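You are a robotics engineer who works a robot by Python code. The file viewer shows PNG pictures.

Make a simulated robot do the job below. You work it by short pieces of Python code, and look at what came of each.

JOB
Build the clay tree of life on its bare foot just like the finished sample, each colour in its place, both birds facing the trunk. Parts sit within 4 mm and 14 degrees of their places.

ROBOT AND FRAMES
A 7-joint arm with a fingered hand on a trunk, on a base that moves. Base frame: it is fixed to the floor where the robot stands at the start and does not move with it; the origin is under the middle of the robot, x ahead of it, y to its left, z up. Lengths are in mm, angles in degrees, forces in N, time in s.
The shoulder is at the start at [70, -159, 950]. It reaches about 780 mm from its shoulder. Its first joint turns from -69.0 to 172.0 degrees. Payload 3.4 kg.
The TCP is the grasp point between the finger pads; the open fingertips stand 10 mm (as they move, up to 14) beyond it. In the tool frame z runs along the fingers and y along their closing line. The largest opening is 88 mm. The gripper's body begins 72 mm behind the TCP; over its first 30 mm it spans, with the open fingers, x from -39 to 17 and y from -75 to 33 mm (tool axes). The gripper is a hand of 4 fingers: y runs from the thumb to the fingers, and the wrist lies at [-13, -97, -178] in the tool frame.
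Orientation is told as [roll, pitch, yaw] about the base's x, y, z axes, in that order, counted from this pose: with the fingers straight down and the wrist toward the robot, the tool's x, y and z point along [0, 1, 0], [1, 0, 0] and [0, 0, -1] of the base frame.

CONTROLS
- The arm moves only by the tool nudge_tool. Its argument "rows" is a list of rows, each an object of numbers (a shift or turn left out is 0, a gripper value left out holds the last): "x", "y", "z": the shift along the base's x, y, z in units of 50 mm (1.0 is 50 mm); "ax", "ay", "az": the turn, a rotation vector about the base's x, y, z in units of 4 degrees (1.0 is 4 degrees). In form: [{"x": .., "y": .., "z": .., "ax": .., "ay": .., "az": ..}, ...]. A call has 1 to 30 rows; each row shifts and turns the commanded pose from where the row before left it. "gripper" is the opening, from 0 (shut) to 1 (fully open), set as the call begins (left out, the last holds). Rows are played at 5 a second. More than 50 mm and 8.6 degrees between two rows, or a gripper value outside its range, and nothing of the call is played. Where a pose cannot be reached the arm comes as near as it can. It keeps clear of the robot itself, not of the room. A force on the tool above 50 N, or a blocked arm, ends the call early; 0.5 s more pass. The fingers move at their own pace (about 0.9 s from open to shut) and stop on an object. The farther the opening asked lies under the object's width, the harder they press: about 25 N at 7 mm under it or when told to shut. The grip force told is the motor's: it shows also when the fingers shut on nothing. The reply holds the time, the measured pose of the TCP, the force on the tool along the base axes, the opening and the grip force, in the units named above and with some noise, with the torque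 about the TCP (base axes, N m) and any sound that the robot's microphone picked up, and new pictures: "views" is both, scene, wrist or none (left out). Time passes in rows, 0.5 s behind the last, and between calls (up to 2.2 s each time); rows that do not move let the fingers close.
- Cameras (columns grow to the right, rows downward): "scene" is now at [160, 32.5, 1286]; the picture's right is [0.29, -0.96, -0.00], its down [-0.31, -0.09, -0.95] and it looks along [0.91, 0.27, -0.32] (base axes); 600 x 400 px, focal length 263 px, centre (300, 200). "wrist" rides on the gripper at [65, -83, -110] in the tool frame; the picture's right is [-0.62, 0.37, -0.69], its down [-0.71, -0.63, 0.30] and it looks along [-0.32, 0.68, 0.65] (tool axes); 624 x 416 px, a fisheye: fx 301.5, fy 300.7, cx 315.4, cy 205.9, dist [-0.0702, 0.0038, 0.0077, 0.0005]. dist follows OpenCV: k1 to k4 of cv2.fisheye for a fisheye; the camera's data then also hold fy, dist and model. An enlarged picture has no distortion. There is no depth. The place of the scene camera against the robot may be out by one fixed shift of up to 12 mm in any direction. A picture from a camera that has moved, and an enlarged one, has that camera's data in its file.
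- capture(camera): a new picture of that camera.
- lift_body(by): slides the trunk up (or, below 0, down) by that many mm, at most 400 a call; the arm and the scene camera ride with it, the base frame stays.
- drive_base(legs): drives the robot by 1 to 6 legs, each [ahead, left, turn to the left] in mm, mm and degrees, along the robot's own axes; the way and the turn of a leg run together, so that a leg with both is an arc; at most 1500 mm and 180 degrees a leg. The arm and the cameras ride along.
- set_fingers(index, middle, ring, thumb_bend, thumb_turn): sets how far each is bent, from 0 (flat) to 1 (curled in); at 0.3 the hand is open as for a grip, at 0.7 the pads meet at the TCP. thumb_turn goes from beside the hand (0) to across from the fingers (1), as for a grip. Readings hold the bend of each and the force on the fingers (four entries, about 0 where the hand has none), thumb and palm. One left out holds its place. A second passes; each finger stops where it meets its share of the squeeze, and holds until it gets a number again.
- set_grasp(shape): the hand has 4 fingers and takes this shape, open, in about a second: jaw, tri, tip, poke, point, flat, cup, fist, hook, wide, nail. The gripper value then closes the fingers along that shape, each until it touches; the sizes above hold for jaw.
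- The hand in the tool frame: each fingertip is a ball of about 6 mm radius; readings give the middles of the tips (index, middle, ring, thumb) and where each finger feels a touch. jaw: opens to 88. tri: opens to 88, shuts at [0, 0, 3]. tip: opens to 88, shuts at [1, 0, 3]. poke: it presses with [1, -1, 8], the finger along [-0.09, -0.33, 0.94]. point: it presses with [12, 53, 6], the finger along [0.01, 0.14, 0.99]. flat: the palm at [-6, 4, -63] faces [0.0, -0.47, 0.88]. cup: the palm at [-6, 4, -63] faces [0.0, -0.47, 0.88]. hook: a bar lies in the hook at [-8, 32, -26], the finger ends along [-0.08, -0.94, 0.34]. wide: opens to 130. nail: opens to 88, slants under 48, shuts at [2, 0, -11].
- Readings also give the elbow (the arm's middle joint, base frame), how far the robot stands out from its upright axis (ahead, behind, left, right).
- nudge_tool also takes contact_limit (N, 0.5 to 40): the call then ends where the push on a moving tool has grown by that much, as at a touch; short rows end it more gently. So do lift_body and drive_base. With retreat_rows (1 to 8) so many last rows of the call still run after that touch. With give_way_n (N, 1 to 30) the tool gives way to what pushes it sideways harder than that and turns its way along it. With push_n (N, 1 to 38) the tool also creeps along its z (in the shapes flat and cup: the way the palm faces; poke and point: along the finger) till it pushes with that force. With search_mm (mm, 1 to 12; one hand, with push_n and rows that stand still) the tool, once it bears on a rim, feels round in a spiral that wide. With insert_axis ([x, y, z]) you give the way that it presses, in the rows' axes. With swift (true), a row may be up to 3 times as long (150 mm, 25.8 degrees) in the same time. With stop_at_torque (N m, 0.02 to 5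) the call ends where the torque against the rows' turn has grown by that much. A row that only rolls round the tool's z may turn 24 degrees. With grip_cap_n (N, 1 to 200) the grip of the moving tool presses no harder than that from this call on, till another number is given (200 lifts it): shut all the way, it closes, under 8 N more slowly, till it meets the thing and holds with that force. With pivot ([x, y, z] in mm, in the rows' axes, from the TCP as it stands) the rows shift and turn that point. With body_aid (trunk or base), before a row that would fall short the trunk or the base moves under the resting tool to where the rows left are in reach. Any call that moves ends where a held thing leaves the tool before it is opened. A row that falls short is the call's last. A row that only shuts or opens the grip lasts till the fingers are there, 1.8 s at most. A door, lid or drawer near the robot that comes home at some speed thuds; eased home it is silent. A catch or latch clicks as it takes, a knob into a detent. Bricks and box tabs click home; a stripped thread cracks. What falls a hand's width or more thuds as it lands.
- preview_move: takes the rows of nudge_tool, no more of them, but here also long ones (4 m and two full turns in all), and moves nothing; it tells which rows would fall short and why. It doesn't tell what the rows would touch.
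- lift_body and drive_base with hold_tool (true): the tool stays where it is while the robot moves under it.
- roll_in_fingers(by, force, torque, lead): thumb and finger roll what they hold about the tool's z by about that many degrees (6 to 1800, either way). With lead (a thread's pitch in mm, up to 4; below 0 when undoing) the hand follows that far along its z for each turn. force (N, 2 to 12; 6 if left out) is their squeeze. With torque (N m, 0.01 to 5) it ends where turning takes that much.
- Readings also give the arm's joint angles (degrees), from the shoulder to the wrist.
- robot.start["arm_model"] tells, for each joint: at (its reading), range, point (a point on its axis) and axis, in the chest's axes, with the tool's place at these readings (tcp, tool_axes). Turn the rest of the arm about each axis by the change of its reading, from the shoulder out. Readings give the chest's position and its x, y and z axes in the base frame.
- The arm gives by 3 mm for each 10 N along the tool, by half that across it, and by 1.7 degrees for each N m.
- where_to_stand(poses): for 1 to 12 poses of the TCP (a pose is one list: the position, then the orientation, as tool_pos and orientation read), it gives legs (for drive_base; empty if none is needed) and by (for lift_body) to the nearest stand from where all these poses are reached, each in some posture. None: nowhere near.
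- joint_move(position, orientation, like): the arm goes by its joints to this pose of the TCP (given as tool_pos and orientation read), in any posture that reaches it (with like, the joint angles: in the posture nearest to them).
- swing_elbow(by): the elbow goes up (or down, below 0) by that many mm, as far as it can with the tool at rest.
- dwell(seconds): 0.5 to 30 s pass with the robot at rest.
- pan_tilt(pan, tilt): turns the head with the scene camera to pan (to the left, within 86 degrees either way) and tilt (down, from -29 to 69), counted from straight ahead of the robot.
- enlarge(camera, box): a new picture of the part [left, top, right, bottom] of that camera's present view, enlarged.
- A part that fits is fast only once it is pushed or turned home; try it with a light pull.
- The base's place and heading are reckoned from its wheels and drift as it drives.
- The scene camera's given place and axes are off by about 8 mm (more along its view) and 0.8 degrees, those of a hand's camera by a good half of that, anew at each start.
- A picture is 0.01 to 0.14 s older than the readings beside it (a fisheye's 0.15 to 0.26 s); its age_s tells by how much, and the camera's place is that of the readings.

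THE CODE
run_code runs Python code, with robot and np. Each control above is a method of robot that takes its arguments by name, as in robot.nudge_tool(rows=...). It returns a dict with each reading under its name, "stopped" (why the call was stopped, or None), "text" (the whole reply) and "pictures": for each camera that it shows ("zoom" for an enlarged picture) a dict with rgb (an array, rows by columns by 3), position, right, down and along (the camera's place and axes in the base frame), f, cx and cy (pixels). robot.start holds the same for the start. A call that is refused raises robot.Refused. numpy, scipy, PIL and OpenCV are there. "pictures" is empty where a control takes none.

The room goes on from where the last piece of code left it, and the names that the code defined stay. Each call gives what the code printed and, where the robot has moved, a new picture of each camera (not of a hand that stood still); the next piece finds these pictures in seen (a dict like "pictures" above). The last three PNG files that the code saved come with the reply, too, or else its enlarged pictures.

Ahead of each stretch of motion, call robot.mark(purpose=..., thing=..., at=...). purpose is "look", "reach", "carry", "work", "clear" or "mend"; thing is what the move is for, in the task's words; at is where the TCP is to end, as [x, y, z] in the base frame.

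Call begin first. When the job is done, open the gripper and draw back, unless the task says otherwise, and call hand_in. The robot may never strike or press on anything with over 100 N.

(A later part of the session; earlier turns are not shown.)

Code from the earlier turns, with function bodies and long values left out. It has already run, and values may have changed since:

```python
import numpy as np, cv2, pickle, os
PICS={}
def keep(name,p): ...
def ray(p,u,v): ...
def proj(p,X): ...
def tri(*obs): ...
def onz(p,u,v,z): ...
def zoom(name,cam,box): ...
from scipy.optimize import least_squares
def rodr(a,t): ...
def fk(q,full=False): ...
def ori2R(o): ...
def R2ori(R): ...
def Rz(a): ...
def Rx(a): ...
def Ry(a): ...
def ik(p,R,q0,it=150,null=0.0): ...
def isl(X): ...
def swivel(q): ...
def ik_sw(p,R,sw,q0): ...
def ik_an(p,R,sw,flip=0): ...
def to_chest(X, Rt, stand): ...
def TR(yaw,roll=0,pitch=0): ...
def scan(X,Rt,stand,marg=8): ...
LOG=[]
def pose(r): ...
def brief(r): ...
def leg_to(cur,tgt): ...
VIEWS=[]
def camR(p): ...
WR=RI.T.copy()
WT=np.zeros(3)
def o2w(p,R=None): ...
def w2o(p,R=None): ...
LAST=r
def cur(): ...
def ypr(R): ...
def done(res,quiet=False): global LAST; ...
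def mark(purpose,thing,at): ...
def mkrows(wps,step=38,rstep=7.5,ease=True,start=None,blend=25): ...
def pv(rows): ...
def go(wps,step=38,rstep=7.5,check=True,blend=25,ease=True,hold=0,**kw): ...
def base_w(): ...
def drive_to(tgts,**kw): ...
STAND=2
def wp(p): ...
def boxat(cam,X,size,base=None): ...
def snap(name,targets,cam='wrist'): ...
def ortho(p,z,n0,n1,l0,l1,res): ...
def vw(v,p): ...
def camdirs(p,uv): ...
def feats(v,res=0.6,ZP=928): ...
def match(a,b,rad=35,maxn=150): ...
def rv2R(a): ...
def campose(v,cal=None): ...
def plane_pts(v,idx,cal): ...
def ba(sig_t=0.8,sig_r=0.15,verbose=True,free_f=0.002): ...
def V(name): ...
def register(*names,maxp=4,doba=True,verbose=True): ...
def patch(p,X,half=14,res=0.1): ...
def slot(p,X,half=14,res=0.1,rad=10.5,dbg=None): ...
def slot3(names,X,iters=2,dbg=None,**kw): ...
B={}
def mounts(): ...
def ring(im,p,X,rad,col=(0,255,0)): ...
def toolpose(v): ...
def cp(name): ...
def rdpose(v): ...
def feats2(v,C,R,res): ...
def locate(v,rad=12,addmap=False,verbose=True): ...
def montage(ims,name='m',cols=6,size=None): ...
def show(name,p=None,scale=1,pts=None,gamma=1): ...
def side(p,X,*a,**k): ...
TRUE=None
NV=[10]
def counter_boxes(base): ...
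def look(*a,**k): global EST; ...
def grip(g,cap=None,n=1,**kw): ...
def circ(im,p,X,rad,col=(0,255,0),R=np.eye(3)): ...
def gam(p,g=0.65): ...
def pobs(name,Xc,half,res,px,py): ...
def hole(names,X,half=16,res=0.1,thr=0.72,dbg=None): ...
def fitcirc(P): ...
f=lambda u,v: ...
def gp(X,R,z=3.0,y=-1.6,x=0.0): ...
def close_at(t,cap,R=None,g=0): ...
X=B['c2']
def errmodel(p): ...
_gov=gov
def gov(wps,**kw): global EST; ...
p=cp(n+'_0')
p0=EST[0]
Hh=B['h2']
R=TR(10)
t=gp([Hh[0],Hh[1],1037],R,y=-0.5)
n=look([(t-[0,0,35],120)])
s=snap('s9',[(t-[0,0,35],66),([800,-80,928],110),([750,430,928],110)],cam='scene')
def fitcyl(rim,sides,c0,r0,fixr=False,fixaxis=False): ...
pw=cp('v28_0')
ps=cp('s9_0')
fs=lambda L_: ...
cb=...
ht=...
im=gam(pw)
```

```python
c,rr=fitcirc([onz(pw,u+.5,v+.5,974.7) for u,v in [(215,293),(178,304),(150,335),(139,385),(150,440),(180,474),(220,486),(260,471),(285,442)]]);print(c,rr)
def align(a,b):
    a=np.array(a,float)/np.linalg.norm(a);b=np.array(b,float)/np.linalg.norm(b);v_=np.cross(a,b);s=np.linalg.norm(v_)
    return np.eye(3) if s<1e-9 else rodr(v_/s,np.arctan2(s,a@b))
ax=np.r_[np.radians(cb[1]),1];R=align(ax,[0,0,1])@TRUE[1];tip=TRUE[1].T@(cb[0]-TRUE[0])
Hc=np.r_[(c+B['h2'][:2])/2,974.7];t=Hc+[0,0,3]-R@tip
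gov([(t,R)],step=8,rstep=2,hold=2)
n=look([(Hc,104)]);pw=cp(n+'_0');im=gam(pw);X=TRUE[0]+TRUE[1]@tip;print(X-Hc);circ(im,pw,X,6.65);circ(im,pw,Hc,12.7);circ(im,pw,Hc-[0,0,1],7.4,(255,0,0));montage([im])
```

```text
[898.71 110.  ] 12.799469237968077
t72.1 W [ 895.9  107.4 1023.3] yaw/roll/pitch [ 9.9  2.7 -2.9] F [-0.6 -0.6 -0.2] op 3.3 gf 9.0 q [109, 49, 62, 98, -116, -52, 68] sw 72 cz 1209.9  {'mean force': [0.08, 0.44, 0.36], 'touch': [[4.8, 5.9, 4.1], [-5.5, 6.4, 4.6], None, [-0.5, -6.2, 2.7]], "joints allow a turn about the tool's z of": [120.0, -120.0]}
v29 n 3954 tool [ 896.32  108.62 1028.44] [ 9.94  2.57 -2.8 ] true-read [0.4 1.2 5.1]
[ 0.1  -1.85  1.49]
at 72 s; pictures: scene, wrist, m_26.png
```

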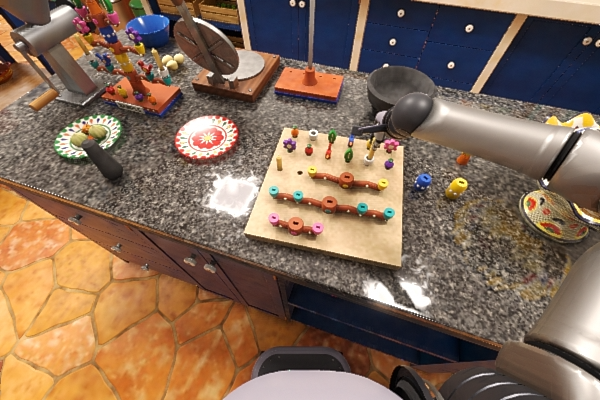

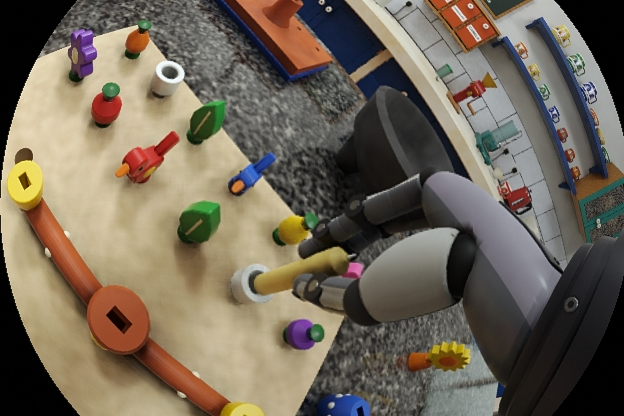

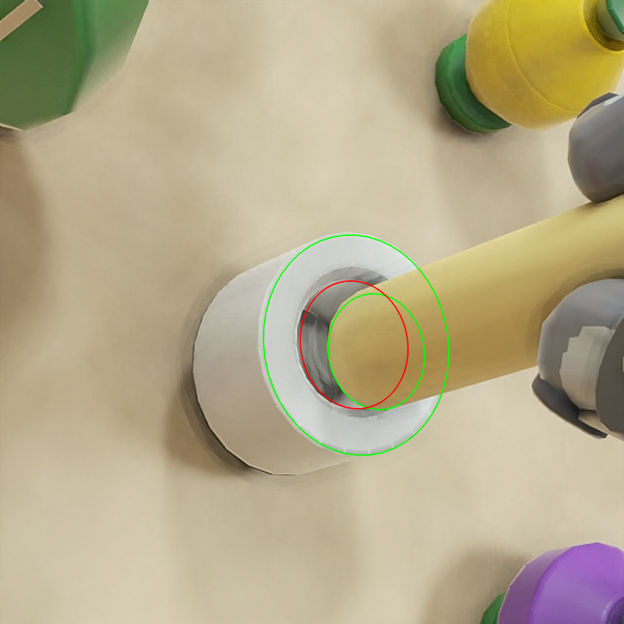

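```python
t=Hc+[0,0,1.5]-TRUE[1]@tip;a0=TRUE[0].copy()
gov([(t,None)],step=8,ease=False,hold=2)
n=look([(Hc,104)]);pw=cp(n+'_0');im=gam(pw);X=TRUE[0]+TRUE[1]@tip;print('cmd',t-a0,'got',TRUE[0]-a0,'left',X-Hc);circ(im,pw,X,6.65);circ(im,pw,Hc,12.7);montage([im],size=420)
```

```text
t72.8 W [ 895.9  110.1 1023.2] yaw/roll/pitch [ 9.9  2.7 -2.9] F [ 0.4 -0.4  0.8] op 3.3 gf 9.5 q [109, 49, 62, 97, -116, -52, 69] sw 72 cz 1209.9  {'mean force': [-0.54, 0.1, -0.28], 'touch': [[4.3, 6.1, 4.1], [-5.0, 6.2, 4.0], None, [0.2, -6.1, 3.0]], "joints allow a turn about the tool's z of": [120.0, -120.0]}
v30 n 3914 tool [ 896.08  110.76 1028.05] [ 9.98  2.59 -2.84] true-read [0.2 0.6 4.9]
cmd [-0.1   1.85  0.01] got [-0.24  2.14 -0.39] left [-0.1   0.31  1.09]
at 73 s; pictures: scene, wrist, m_27.png
```

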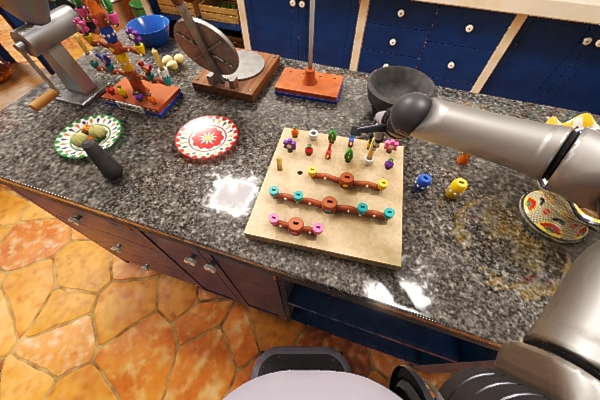

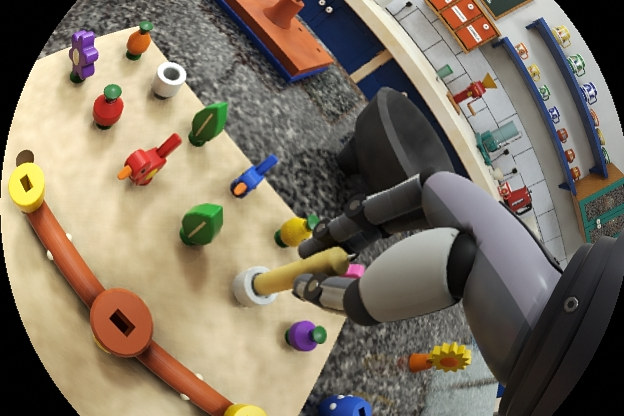

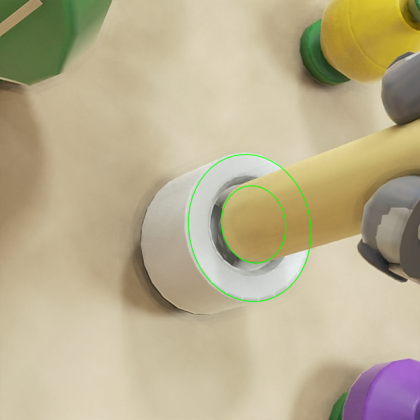

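```python
t=Hc-[0,0,17]-TRUE[1]@tip
gov([(t,None)],step=4,ease=False,contact_limit=3,hold=1)
n=look([(Hc,104)]);pw=cp(n+'_0');im=gam(pw);X=TRUE[0]+TRUE[1]@tip;print('left',X-Hc);circ(im,pw,Hc,12.7);montage([im],size=420)
```

```text
t74.3 W [ 894.5  108.6 1006. ] yaw/roll/pitch [10.   2.6 -3.1] F [ 0.4 -0.3 -0.3] op 3.3 gf 8.8 q [107, 49, 61, 98, -118, -51, 71] sw 71 cz 1209.7  {'touch': [[4.6, 5.9, 4.3], [-5.5, 5.7, 3.9], None, [-0.9, -5.6, 2.7]], "joints allow a turn about the tool's z of": [120.0, -120.0]}
v31 n 2562 tool [ 894.69  110.81 1011.33] [10.    2.54 -2.86] true-read [0.2 2.2 5.3]
left [ -1.47   0.32 -15.62]
at 74 s; pictures: scene, wrist, m_28.png
```

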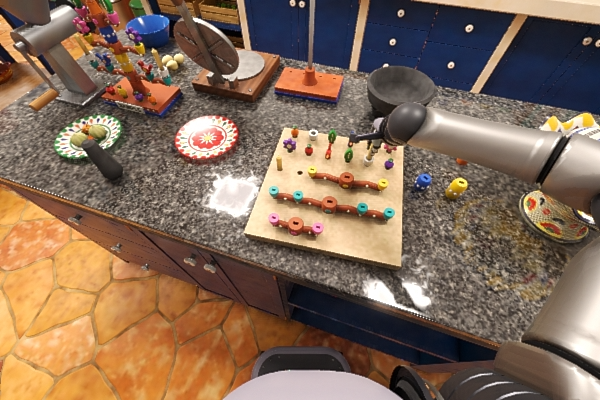

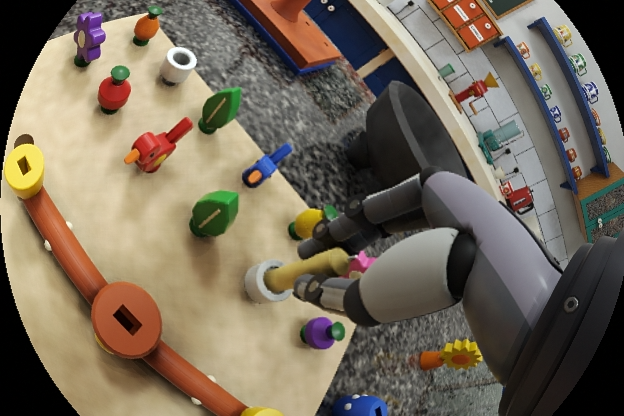

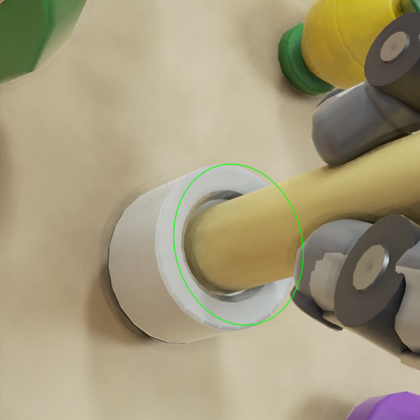

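```python
t=Hc-[0,0,22]-TRUE[1]@tip
gov([(t,None)],step=2,ease=False,contact_limit=2.5,hold=1)
n=look([(Hc,104)]);pw=cp(n+'_0');im=gam(pw);X=TRUE[0]+TRUE[1]@tip;print('left',X-Hc);circ(im,pw,Hc,12.7);montage([im],size=420)
```

```text
t75.5 W [ 896.3  108.7 1005.8] yaw/roll/pitch [10.   2.6 -2.8] F [0.6 0.4 1.3] op 3.6 gf 9.1 q [107, 49, 60, 97, -118, -51, 71] sw 71 cz 1209.7 STOP stopped in row 3: the force on the tool changed by as much as was asked; the commanded pose now lies on the row's line, as far along as the tool got {'touch': [[5.3, 5.7, 4.5], [-5.4, 6.5, 3.9], None, [-1.3, -6.7, 2.9]], "joints allow a turn about the tool's z of": [120.0, -120.0], 'stopped in row 3': "the force on the tool changed by as much as was asked; the commanded pose now lies on the row's line, as far along as the tool got"}
v32 n 3195 tool [ 895.69  109.94 1010.34] [ 9.98  2.6  -2.86] true-read [-0.6  1.2  4.5]
left [ -0.49  -0.5  -16.62]
at 76 s; pictures: scene, wrist, m_29.png
```

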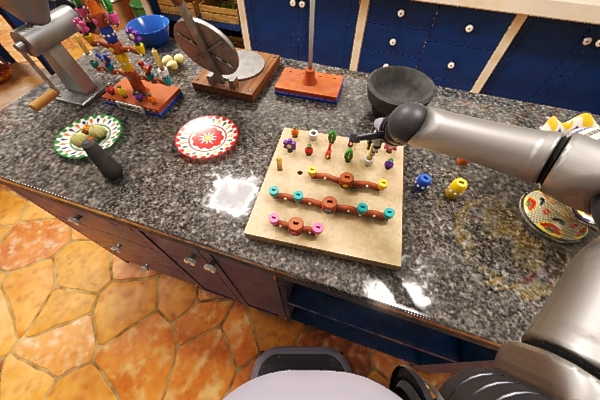

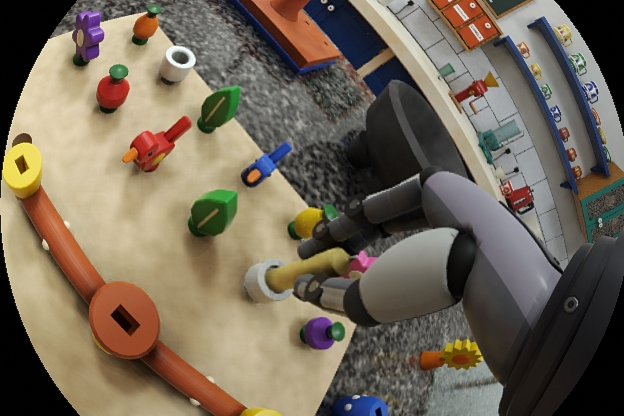

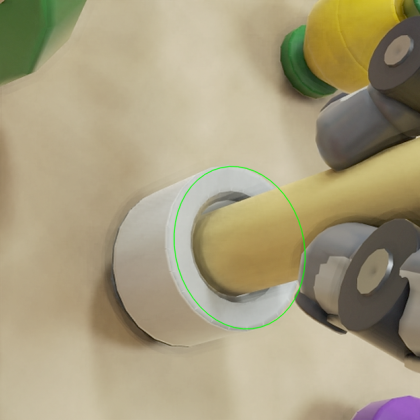

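```python
def done(res,quiet=False):
    global LAST
    LAST=res;LOG.append({k:x for k,x in res.items() if k!='pictures'})
    if not quiet:
        p,R=cur();ex={k:x for k,x in res.items() if k not in robot.start and k not in('pictures','touch','mean force') and not k.startswith(('joints allow','stopped in'))}
        print('t%.1f'%res['time_s'],'W',p.round(1),ypr(R).round(1),'F',(WR@np.array(res.get('mean force',res['wrist_force']))).round(1),'op',res['opening'],'gf',res['grip_force'],'q',[int(x) for x in res['joint angles']],'sw %.0f'%swivel(res['joint angles']),'cz',res['chest position'][2],('STOP %s'%res['stopped'][:70] if res['stopped'] else ''),ex if ex else '')
    return res
mark('clear','candle',EST[0]+[0,0,50])
grip(0.38,cap=200)
R=TR(25);X=B['c1'];t=gp([X[0],X[1],980],R,y=-0.5);p0=EST[0]
mark('reach','second candle',t)
gov([(p0+[0,0,55],None),(t+[20,-30,75],R),(t+[0,0,50],R),(t+[0,0,30],None)],blend=15,hold=2)
n=look([(X-[0,0,20],140)]);p=cp(n+'_0');im=gam(p);circ(im,p,X,6.7);circ(im,p,X-[0,0,46.3],6.7)
gov([(t+[0,0,16],R),(t,None)],step=14,blend=8,hold=2)
n=look([(X-[0,0,20],140)]);p=cp(n+'_0');im2=gam(p);circ(im2,p,X,6.7);circ(im2,p,X-[0,0,46.3],6.7);montage([im,im2],size=420)
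print('off',R.T@(TRUE[0]-t))
```

```text
t77.2 W [ 896.2  108.  1004.5] [10.   2.6 -2.8] F [0.1 0.1 0.2] op 32.7 gf 0.1 q [107, 49, 60, 97, -118, -51, 71] sw 71 cz 1209.7  
   tips [[7.6, 22.2, 3.0], [-7.3, 22.2, 3.5], [-20.2, -6.0, -46.7], [0.5, -23.8, 2.5]] ff [0.0, 0.1, 0.1, 0.0, 0.1, 0.1] tq [-0.03, 0.02, -0.02]
t79.6 W [ 811.3  329.  1008.1] [25.3  0.2 -0.5] F [ 0.8  0.  -0.2] op 32.7 gf 0.0 q [105, 14, 65, 85, -111, -55, 74] sw 65 cz 1209.4  
v33 n 3709 tool [ 810.98  327.62 1014.97] [25.23  0.05 -0.35] true-read [-0.3 -1.4  6.9]
t80.9 W [809.4 329.3 977.6] [25.3  0.2 -0.1] F [ 0.1  0.6 -0.6] op 32.7 gf 0.0 q [101, 14, 64, 84, -114, -53, 76] sw 66 cz 1208.5  
v34 n 3205 tool [810.28 327.64 982.77] [25.27  0.21  0.12] true-read [ 0.9 -1.6  5.2]
off [ 0.22 -0.64  0.23]
at 81 s; pictures: scene, wrist, m_30.png
```

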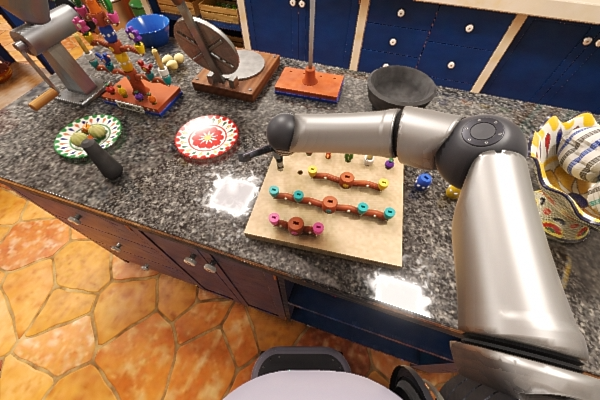

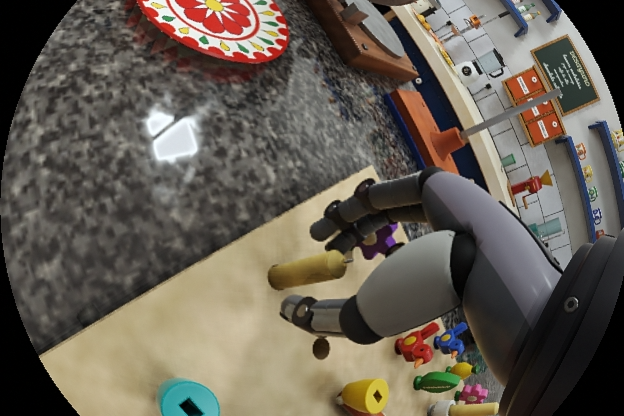

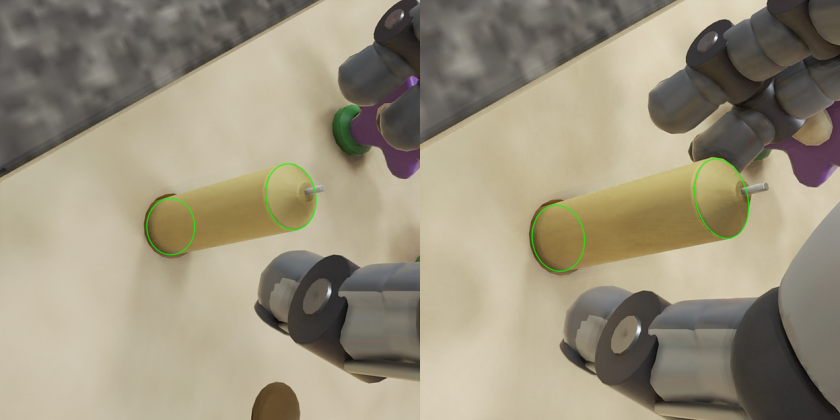

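```python
grip(0,cap=9)
assert 2<LAST['opening']<16 and LAST['grip_force']>3
p0=EST[0];Hc=np.r_[B['h1'][:2],974.7];R=TR(25);t=Hc+[0,0,10]-R@np.array([-1.5,-0.3,52.2])
mark('carry','second candle (into its holder)',t-[0,0,26])
gov([(p0+[0,0,22],None)],step=12,ease=False)
gov([(p0+[0,0,72],None),(t+[0,0,18],R),(t,None)],blend=15,hold=2)
n=look([(t-[0,0,35],120)])
s=snap('s10',[(t-[0,0,40],66),([800,-80,928],110),([750,430,928],110)],cam='scene');locate(s)
montage([gam(PICS[n+'_0'],.8),gam(PICS['s10_0'],.8)],size=624)
```

```text
t83.0 W [809.4 329.2 977.6] [25.3  0.2 -0.1] F [0.1 0.1 0.1] op 5.9 gf 6.8 q [101, 14, 64, 84, -114, -53, 76] sw 66 cz 1208.5  
   tips [[7.5, 11.8, 3.0], [-8.2, 8.2, 3.1], [-21.9, -5.7, -50.7], [-0.6, -9.0, 2.8]] ff [4.2, 2.4, 0.0, 0.0, 6.3, 0.0] tq [-0.03, -0.01, 0.0]
t84.0 W [810.8 328.4 999.1] [25.3  0.2 -0.1] F [ 0.3  0.1 -0.4] op 6.2 gf 7.1 q [104, 14, 65, 85, -111, -55, 74] sw 65 cz 1208.5  
t86.0 W [ 945.5  275.9 1030.3] [24.8 -0.2 -0.1] F [-0.1 -0.1 -0.3] op 6.1 gf 8.6 q [99, 13, 70, 52, -94, -50, 37] sw 70 cz 1208.9  
v35 n 4296 tool [ 944.5   275.77 1035.64] [24.84 -0.17 -0.01] true-read [-1.  -0.1  5.3]
s10 n 3067 rms 0.11 corr [-0.22  0.03  0.13 -0.01 -0.02  0.02] sd 0.05 0.003
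at 86 s; pictures: scene, wrist, m_31.png
```

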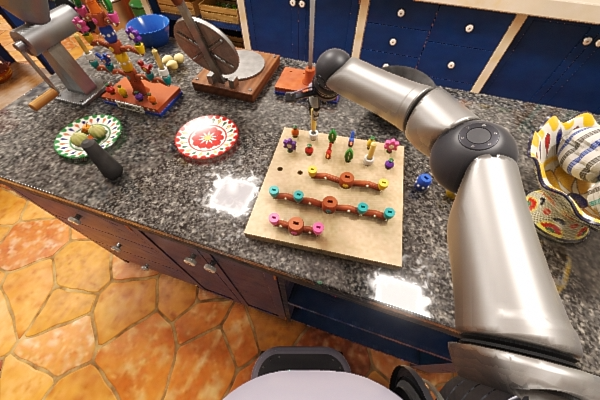

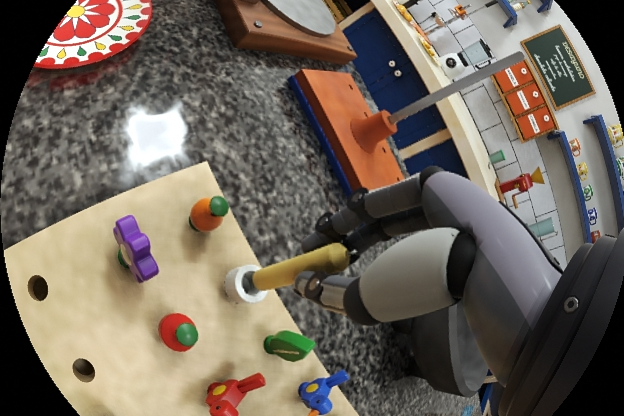

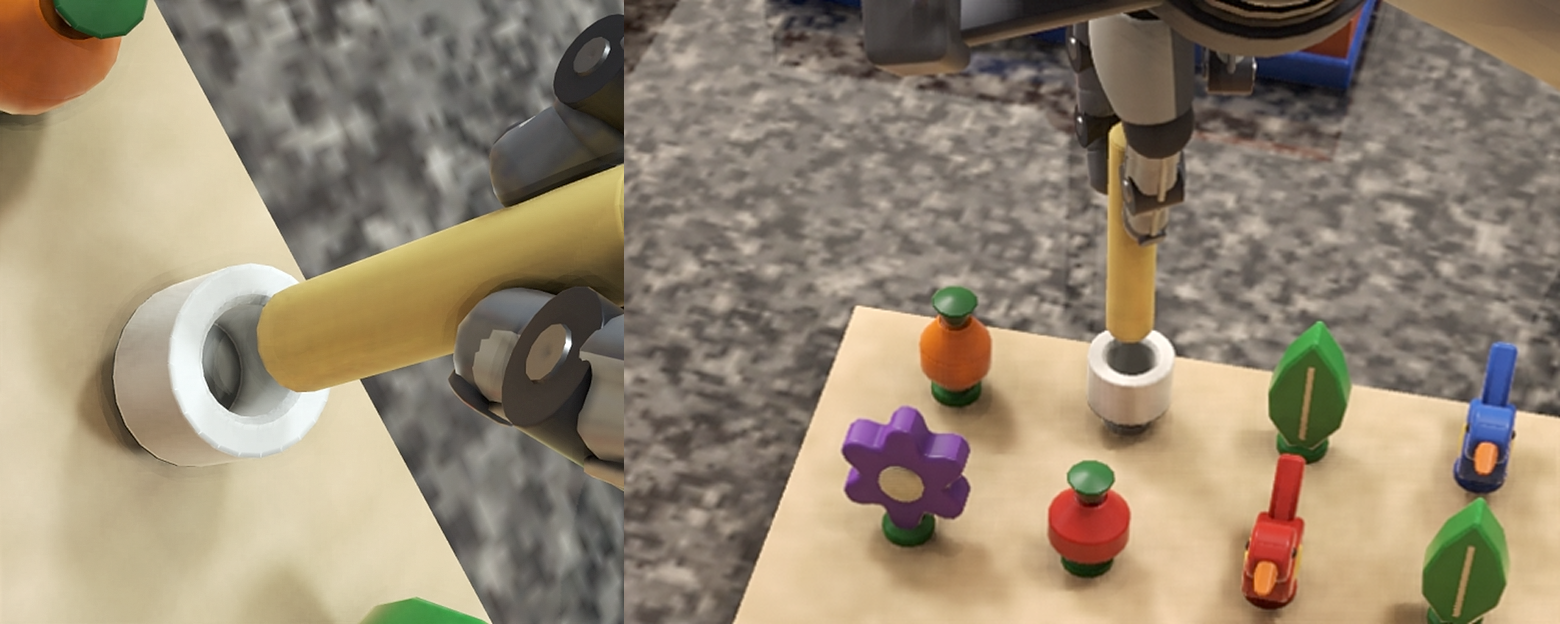

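```python
def snapE(p,pts,rng_=3):
    im=cv2.GaussianBlur(p['rgb'].astype(np.float32),(0,0),1.0);gx=cv2.Sobel(im,cv2.CV_32F,1,0);gy=cv2.Sobel(im,cv2.CV_32F,0,1)
    mag=np.sqrt((gx**2+gy**2).sum(2));out=[]
    for u,v in pts:
        a=slice(max(int(v)-rng_,0),int(v)+rng_+1),slice(max(int(u)-rng_,0),int(u)+rng_+1)
        S=np.array([[(gx[a]**2).sum(),(gx[a]*gy[a]).sum()],[(gx[a]*gy[a]).sum(),(gy[a]**2).sum()]]);nn=np.linalg.eigh(S)[1][:,1]
        ts=np.arange(-rng_,rng_+.01,.1);m=cv2.remap(mag,(u+ts*nn[0]).astype(np.float32)[None],(v+ts*nn[1]).astype(np.float32)[None],cv2.INTER_CUBIC)[0]
        k=ts[m.argmax()];out.append((u+k*nn[0],v+k*nn[1]))
    return out
pw=cp('v35_0');ps=cp('s10_0')
cb=fitcyl([(pw,snapE(pw,[(274,296),(260,315),(258,345),(272,375),(298,390)])),(ps,snapE(ps,fs([(1113,334),(1130,342),(1147,336)]),2))],[(pw,snapE(pw,[(325,276),(400,246),(470,219),(580,178),(350,380),(430,358)])),(ps,snapE(ps,fs([(1107,310),(1108,260),(1108,210),(1154,310),(1156,260)]),2))],[944,275,984],6.7);print(cb)
c,rr=fitcirc([onz(pw,u+.5,v+.5,974.7) for u,v in snapE(pw,[(250,264),(215,273),(183,302),(170,355),(182,405),(212,443),(255,456),(300,438),(322,410)])]);print(c,rr,B['h1'])
tip=TRUE[1].T@(cb[0]-TRUE[0]);print(tip)
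```

```text
(array([945.35, 276.13, 985.57]), array([-0.42,  2.22]), np.float64(6.94), np.float64(0.16))
[944.58 275.21] 12.903239324190023 [944.24 274.72 974.09]
[ 0.12  0.92 50.07]
at 86 s; pictures: none, as the robot has not moved
```

```python
rimw=snapE(pw,[(274,296),(260,315),(258,345),(272,375),(298,390)])
c2,r2=fitcirc([onz(pw,u+.5,v+.5,TRUE[0][2]-52.3) for u,v in rimw]);print(c2,r2)
ims=[]
for p in(pw,ps):
    im=gam(p,.8);circ(im,p,cb[0],6.65);circ(im,p,np.r_[c2,TRUE[0][2]-52.3],6.65,(255,0,0));circ(im,p,np.r_[c,974.7],12.8,(0,0,255))
    u,v_=proj(p,cb[0]).astype(int);k=110 if p is pw else 55;ims.append(cv2.resize(im[v_-k:v_+k,u-k:u+k],(550,550),interpolation=cv2.INTER_CUBIC))
montage(ims)
```

```text
[947.11 275.62] 7.129125563443834
at 86 s; pictures: m_32.png
```

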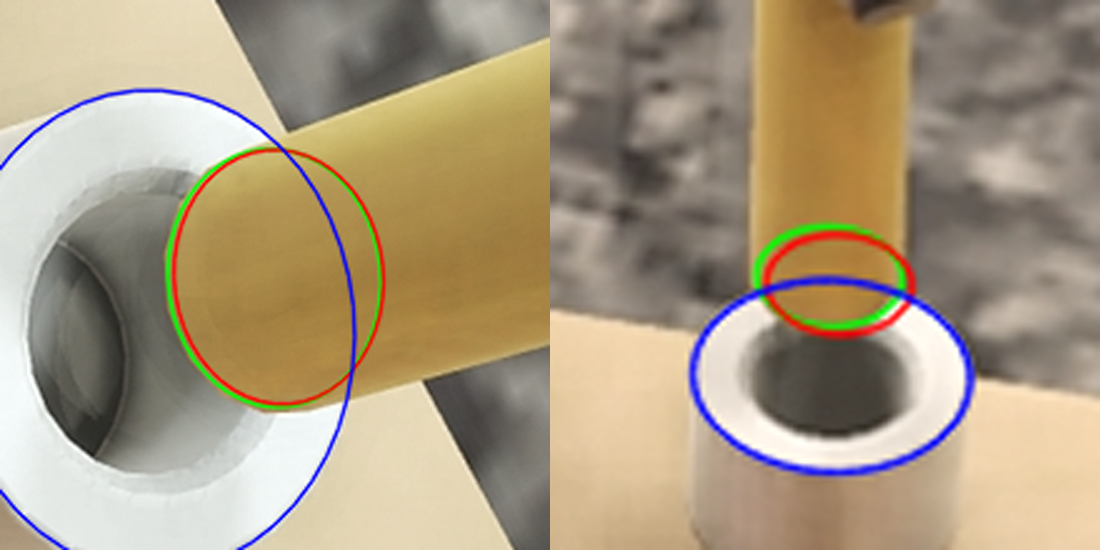

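```python
def servo(tip,goal,R=None,tol=0.5,maxit=3,box=104,axes=(0,1),hold=2):
    """small steps till the held point tip (tool frame) is over goal, as seen by the hand camera"""
    for it in range(maxit):
        X=TRUE[0]+TRUE[1]@tip;e=X-goal
        if it>0 or R is None:
            if np.abs(e[list(axes)]).max()<tol: break
        Rn=TRUE[1] if (R is None or it>0) else R
        t=np.array(goal,float)-Rn@tip
        gov([(t,Rn)],step=9,rstep=2,ease=np.linalg.norm(e)>5,hold=hold)
        n=look([(goal,box)],verbose=False);print('   ',n,'left',(TRUE[0]+TRUE[1]@tip-goal).round(2))
    return 'v%d'%NV[0]
ax=np.r_[np.radians(cb[1]),1];R=align(ax,[0,0,1])@TRUE[1];tip=TRUE[1].T@(cb[0]-1.5*ax-TRUE[0])
Hc=np.r_[c-0.15,974.7]
n=servo(tip,Hc+[0,0,2.5],R)
pw=cp(n+'_0');im=gam(pw);circ(im,pw,Hc,12.8)
t=Hc-[0,0,19]-TRUE[1]@tip
gov([(t,None)],step=3,ease=False,contact_limit=2.5,hold=1)
n=look([(Hc,104)]);pw=cp(n+'_0');im2=gam(pw);print('left',TRUE[0]+TRUE[1]@tip-Hc);circ(im2,pw,Hc,12.8);montage([im,im2],size=420)
```

```text
t87.0 W [ 945.7  272.7 1023. ] [24.9  2.  -0.8] F [-0.   0.3 -0.1] op 6.1 gf 9.2 q [98, 15, 70, 54, -94, -47, 38] sw 71 cz 1208.9  
    v36 left [ 1.29  0.25 -0.56]
t87.7 W [ 944.2  272.3 1025.1] [24.9  2.  -0.8] F [-0.1 -0.2 -0.3] op 6.1 gf 8.9 q [98, 16, 69, 55, -94, -47, 39] sw 70 cz 1208.9  
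    v37 left [-0.58 -0.11 -0.12]
t88.5 W [ 945.6  274.3 1023.8] [24.9  2.  -0.8] F [ 0.5 -0.3 -0.1] op 6.0 gf 8.9 q [97, 16, 71, 55, -95, -48, 39] sw 72 cz 1208.4  
    v38 left [-0.04  0.44 -0.38]
t90.2 W [ 944.3  271.9 1005.9] [24.9  2.  -0.9] F [-0.4  0.3  1.4] op 5.8 gf 9.4 q [96, 16, 70, 55, -96, -46, 40] sw 71 cz 1208.5  
v39 n 3593 tool [ 943.28  272.36 1011.71] [24.84  1.96 -0.73] true-read [-1.1  0.4  5.8]
left [ -0.51  -0.38 -14.51]
at 90 s; pictures: scene, wrist, m_33.png
```

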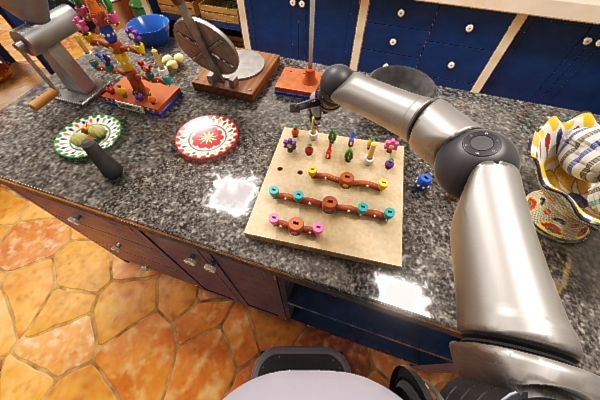

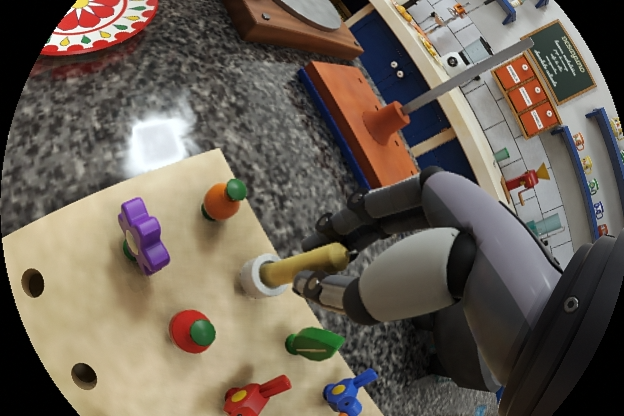

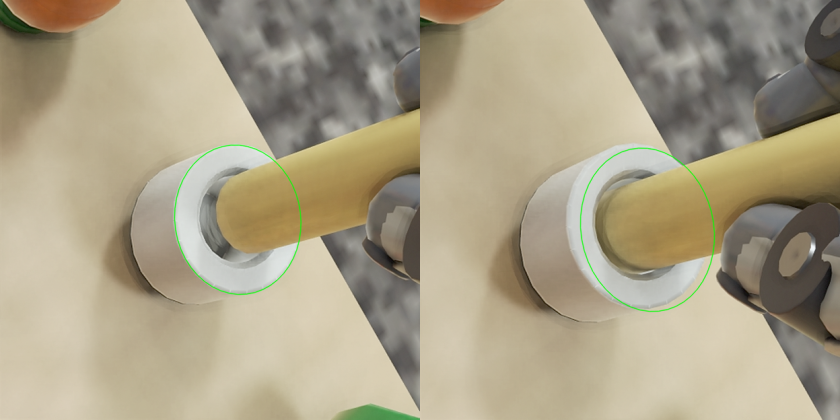

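```python
mark('clear','second candle',EST[0]+[0,0,50])
grip(0.38,cap=200)
R=TR(4);X=B['phub'];t=gp([X[0],X[1],968],R);p0=EST[0]
mark('reach','pink branch',t)
gov([(p0+[0,0,55],None),(t+[120,10,95],TR(10)),(t+[0,0,60],R),(t+[0,0,32],None)],blend=20,hold=2,gripper=0.64)
n=look([(X-[0,0,10],150)]);p=cp(n+'_0');im=gam(p);circ(im,p,X,16)
ims=[im]
for nm in['v25','v18','v39','v32']:
    for k in('yhub','thub','phub'):
        q=cp(nm);uv=proj(q,B[k]-[0,0,15])
        if 5<uv[0]<620 and 5<uv[1]<410 and q['position'][0]>B[k][0]+40: print(nm,k,uv,q['position']);ims.append(cv2.resize(side(q,B[k]-[0,0,15],(30,30),res=.3,grid=False),(624,624)))
montage(ims,size=300,cols=5)
```

```text
t91.6 W [ 945.3  272.1 1004.4] [24.9  2.  -0.8] F [0.1 0.1 1. ] op 33.5 gf 0.0 q [96, 16, 70, 55, -96, -46, 40] sw 71 cz 1208.4  
   tips [[7.1, 22.3, 3.1], [-7.8, 22.9, 3.2], [-21.7, -5.6, -47.1], [0.8, -23.8, 3.1]] ff [0.0, 0.0, 0.0, 0.0, 0.0, 0.0] tq [0.0, 0.02, -0.02]
t95.1 W [655.2 231.3 993.9] [4.  0.1 0.1] F [-0.1  0.  -0. ] op 55.5 gf 0.1 q [111, 21, 63, 128, -118, -82, 124] sw 64 cz 1210.5  
v40 n 2790 tool [654.93 231.06 998.71] [3.98 0.2  0.09] true-read [-0.3 -0.3  4.8]
at 95 s; pictures: scene, wrist, m_34.png
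```

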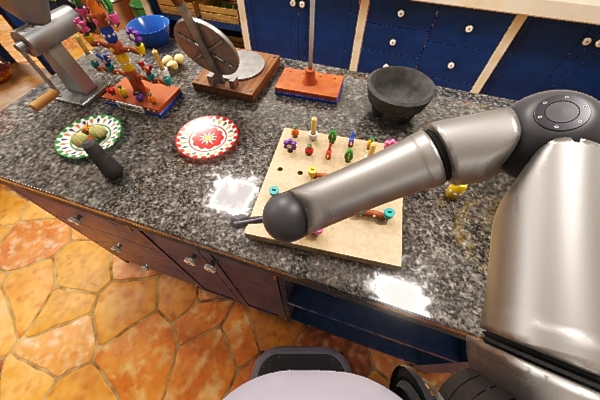

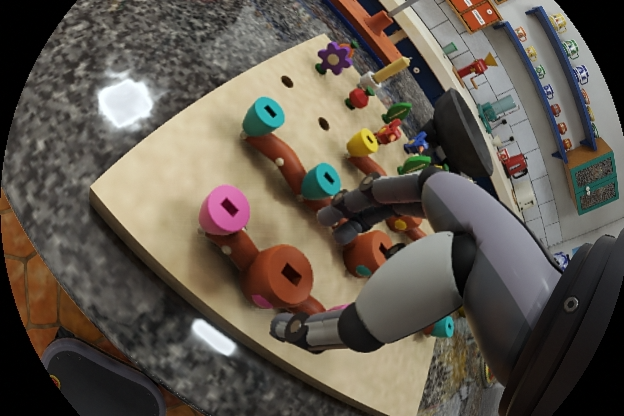

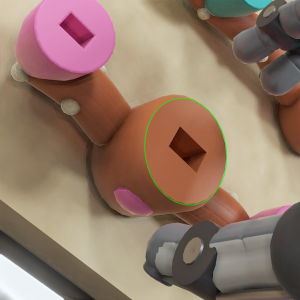

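```python
ims=[]
for nm in['v18','v28','v29','v31','v32','v35']:
    v=V(nm);best=None
    for i,p in enumerate(v['pics']):
        q=cp('%s_%d'%(nm,i));uv=proj(q,B['yhub']-[0,0,15])
        if 40<uv[0]<584 and 40<uv[1]<584: best=q
    if best is None: continue
    print(nm,best['position']);ims.append(patch(best,B['yhub']-[0,0,15],32,.16)[0])
montage(ims,cols=3)
```

```text
v18 [ 815.25 -113.83 1070.15]
v28 [ 807.14  166.18 1146.5 ]
v29 [ 800.81  157.98 1133.12]
v31 [ 798.99  160.1  1115.87]
v32 [ 800.04  159.17 1114.95]
at 95 s; pictures: m_35.png
```

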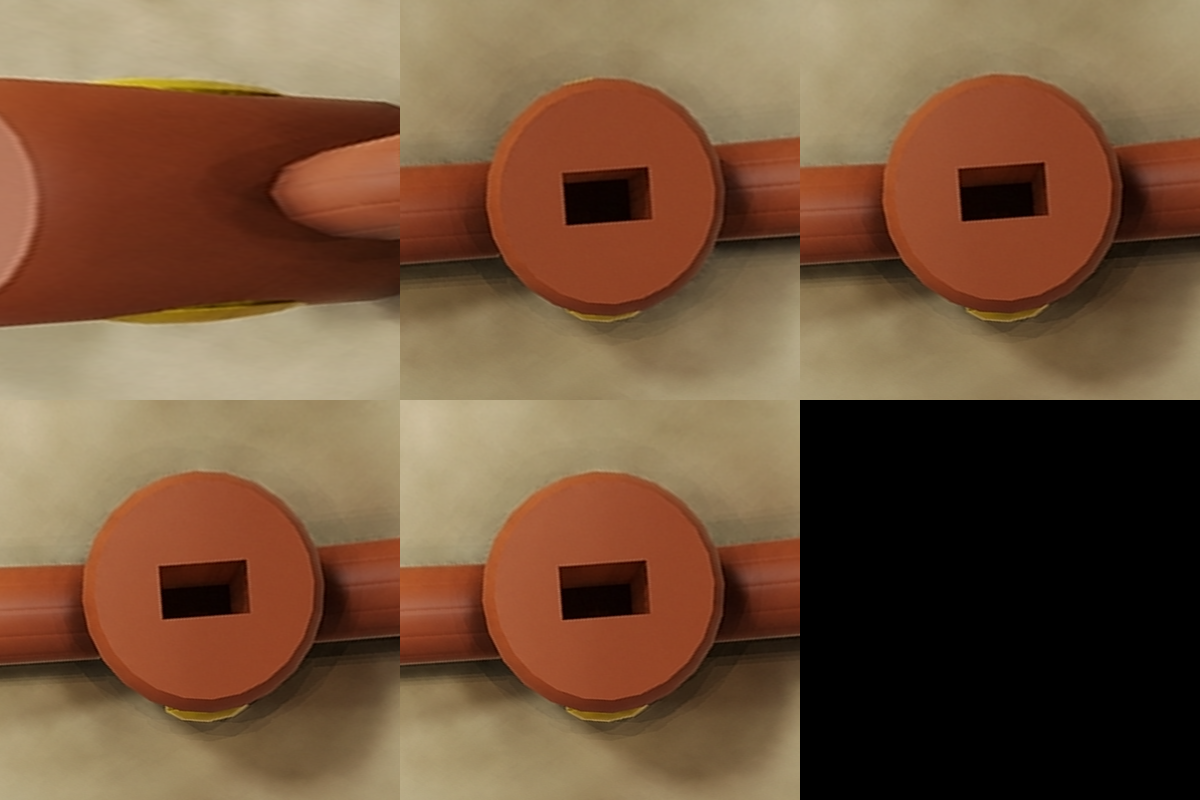

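```python
gov([(t+[0,0,16],R),(t,None)],step=14,blend=8,hold=2)
n=look([(X-[0,0,10],150)]);p=cp(n+'_0');im=gam(p);circ(im,p,X,16);montage([im],size=360)
print('off',R.T@(TRUE[0]-t),slot(p,X))
```

```text
t96.1 W [655.2 233.1 966.3] [ 4.  -0.3 -0.1] F [ 0.2  0.4 -0.1] op 55.5 gf 0.0 q [108, 19, 60, 126, -121, -81, 126] sw 64 cz 1210.5  
v41 n 1526 tool [656.57 232.8  972.09] [ 3.97 -0.3   0.04] true-read [ 1.4 -0.3  5.8]
off [ 1.04  0.9  -1.09] (array([654.21, 231.72, 980.  ]), np.float64(94.27653862098052), array([12.62,  7.76]))
at 96 s; pictures: scene, wrist, m_36.png
```

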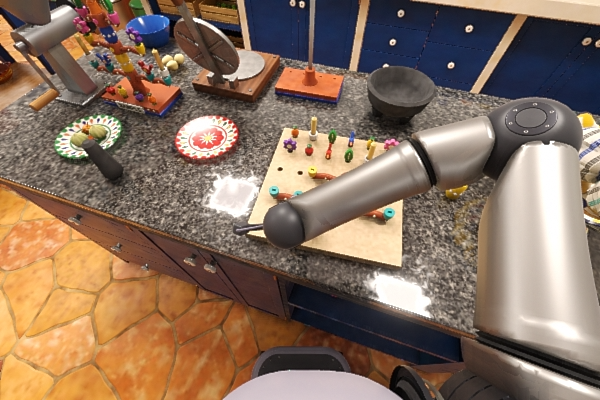

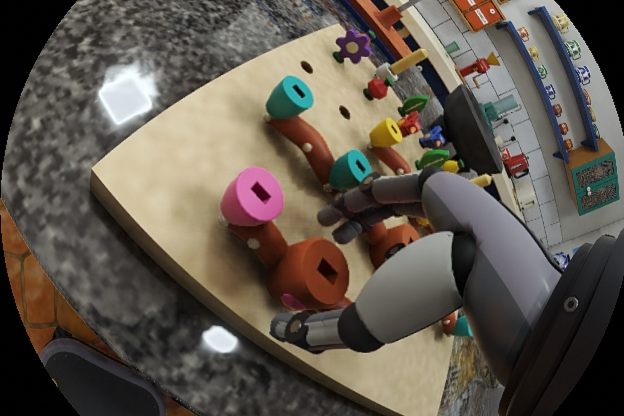

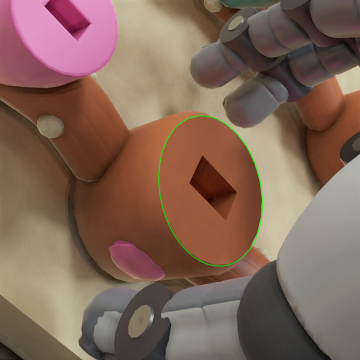

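```python
grip(0,cap=12)
assert 22<LAST['opening']<36 and LAST['grip_force']>5
p0=EST[0];zput=p0[2]-25.2
mark('carry','pink branch (set down within reach of the far side)',[1019,-38,zput])
gov([(p0+[0,0,65],None),([810,0,1055],TR(2)),([1019,-38,1025],TR(0)),([1019,-38,zput+7],None)],blend=22,hold=2)
n=look([([1019,-38,945],170)]);montage([gam(PICS[n+'_0'])],size=360)
```

```text
t98.0 W [655.  233.1 966.3] [ 4.  -0.2 -0.1] F [0.1 0.1 0.1] op 28.9 gf 8.7 q [108, 19, 60, 126, -121, -81, 126] sw 64 cz 1210.5  
   tips [[7.9, 16.9, 3.0], [-8.2, 16.7, 2.5], [-21.4, -6.1, -47.6], [0.1, -24.8, 1.6]] ff [3.4, 4.0, 0.1, 0.0, 7.2, 0.0] tq [-0.02, -0.03, -0.01]
t102.9 W [1017.1  -38.8  949.1] [ 0.1  0.1 -0.1] F [-0.1  0.3 -1. ] op 26.7 gf 12.1 q [97, 42, 55, 54, -89, -37, 36] sw 61 cz 1206.8  
v42 n 1464 tool [1017.5   -35.86  953.56] [-0.01  0.09  0.06] true-read [0.4 3.  4.5]
at 103 s; pictures: scene, wrist, m_37.png
```

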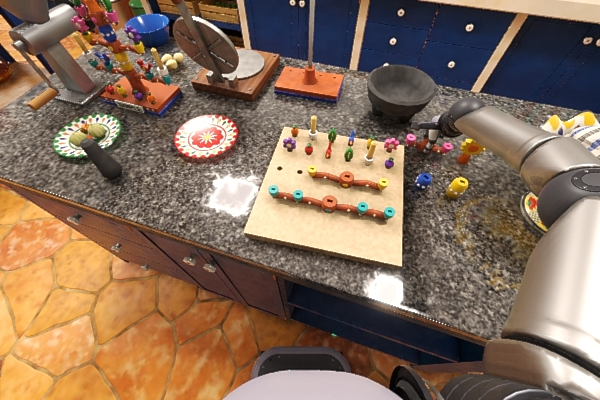

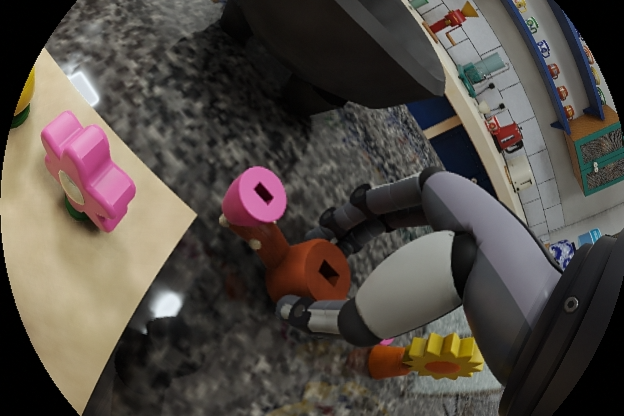

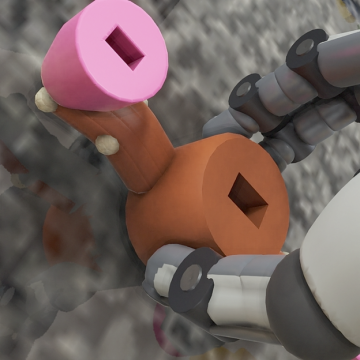

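```python
p0=EST[0]
gov([([p0[0]+2,p0[1]-2,zput-1.2],None)],step=5,contact_limit=2.5)
mark('clear','pink branch',EST[0]+[0,0,60])
grip(0.6,cap=200)
R=TR(4.2);X=B['yhub'];t=gp([X[0],X[1],968],R);p0=EST[0]
mark('reach','yellow branch',t)
gov([(p0+[0,0,60],None),([850,0,1075],TR(2)),(t+[0,0,85],R),(t+[0,0,32],None)],blend=20,hold=2)
n=look([(X-[0,0,10],150)]);p=cp(n+'_0');im=gam(p);circ(im,p,X,16)
gov([(t+[0,0,16],R),(t,None)],step=14,blend=8,hold=2)
n=look([(X-[0,0,10],150)]);p=cp(n+'_0');im2=gam(p);circ(im2,p,X,16);montage([im,im2],size=360)
print('off',R.T@(TRUE[0]-t),slot(p,X))
```

```text
t104.0 W [1019.3  -41.2  941. ] [ 0.1  0.1 -0.1] F [-0.3  0.1 -1.4] op 26.6 gf 11.2 q [95, 42, 55, 52, -88, -36, 35] sw 60 cz 1206.8  
t105.3 W [1019.3  -41.3  941.3] [ 0.1  0.1 -0.1] F [ 0.  -0.1 -0.4] op 54.1 gf 0.1 q [95, 42, 55, 52, -88, -36, 35] sw 60 cz 1206.8  
   tips [[8.0, 32.2, 3.7], [-6.9, 31.6, 2.9], [-20.4, -6.3, -47.1], [0.1, -33.5, 2.7]] ff [0.1, 0.1, 0.1, 0.1, 0.0, 0.0] tq [0.03, -0.01, 0.02]
t109.3 W [817.9 149.6 999.2] [ 4.  -0.1  0. ] F [0.  0.1 0.2] op 54.1 gf 0.1 q [113, 41, 55, 110, -119, -63, 93] sw 65 cz 1210.6  
v43 n 2128 tool [ 817.28  150.16 1002.79] [ 3.94 -0.17  0.06] true-read [-0.6  0.5  3.6]
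t110.7 W [816.4 151.9 966.6] [ 4.4  0.3 -0.3] F [-0.   0.4 -0.1] op 54.1 gf 0.1 q [109, 39, 53, 110, -125, -60, 97] sw 64 cz 1210.6  
v44 n 902 tool [816.55 153.35 971.5 ] [ 4.3   0.39 -0.25] true-read [0.2 1.4 4.9]
off [ 1.12  0.67 -0.5 ] (array([814.43, 152.42, 980.02]), np.float64(94.70077189768666), array([12.52,  7.76]))
at 111 s; pictures: scene, wrist, m_38.png
```

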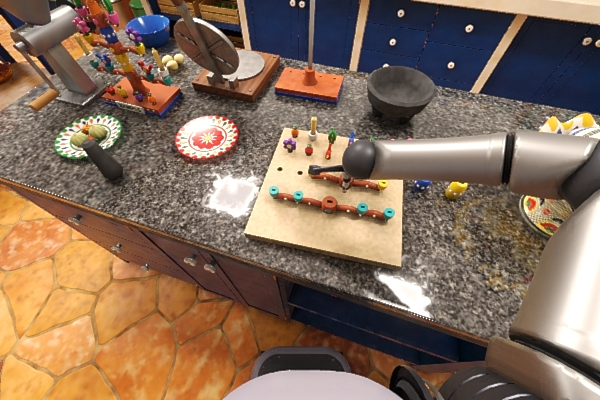

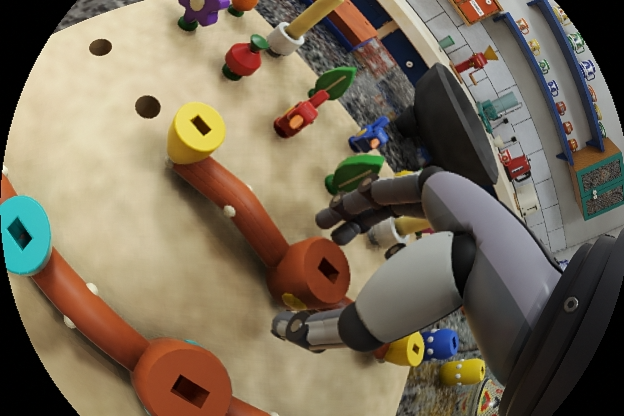

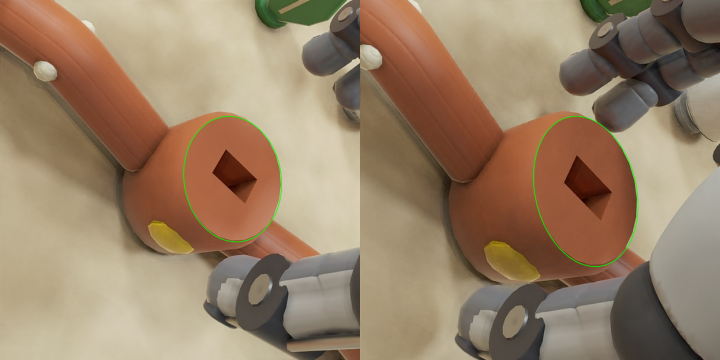

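```python
grip(0,cap=14)
assert 22<LAST['opening']<36 and LAST['grip_force']>5
p0=EST[0];zput=p0[2]-25.2
mark('carry','yellow branch (set down within reach of the far side)',[952,-87,zput])
gov([(p0+[0,0,55],None),([815,-60,1030],TR(0)),([952,-87,1022],TR(0)),([952,-87,zput+42],None)],blend=22,hold=2)
n=look([([952,-87,945],170)]);montage([gam(PICS[n+'_0'])],size=360)
```

```text
t112.4 W [815.  152.6 965.1] [ 4.4  0.3 -0.3] F [ 0.1 -0.1  0.2] op 28.8 gf 14.0 q [109, 39, 53, 110, -125, -60, 97] sw 64 cz 1210.6  
   tips [[7.6, 18.8, 2.8], [-7.0, 19.8, 3.0], [-20.7, -5.9, -48.9], [0.4, -22.7, 1.3]] ff [6.3, 6.0, 0.1, 0.0, 12.7, 0.1] tq [0.02, 0.02, 0.01]
t115.5 W [948.7 -88.6 983.1] [-0.1 -0.2  0.1] F [ 0.6 -0.1 -1.6] op 26.6 gf 13.9 q [114, 61, 46, 82, -103, -41, 47] sw 66 cz 1206.0  
v45 n 1894 tool [950.01 -86.26 989.62] [-0.17 -0.26  0.26] true-read [1.4 2.3 6.5]
at 116 s; pictures: scene, wrist, m_39.png
```

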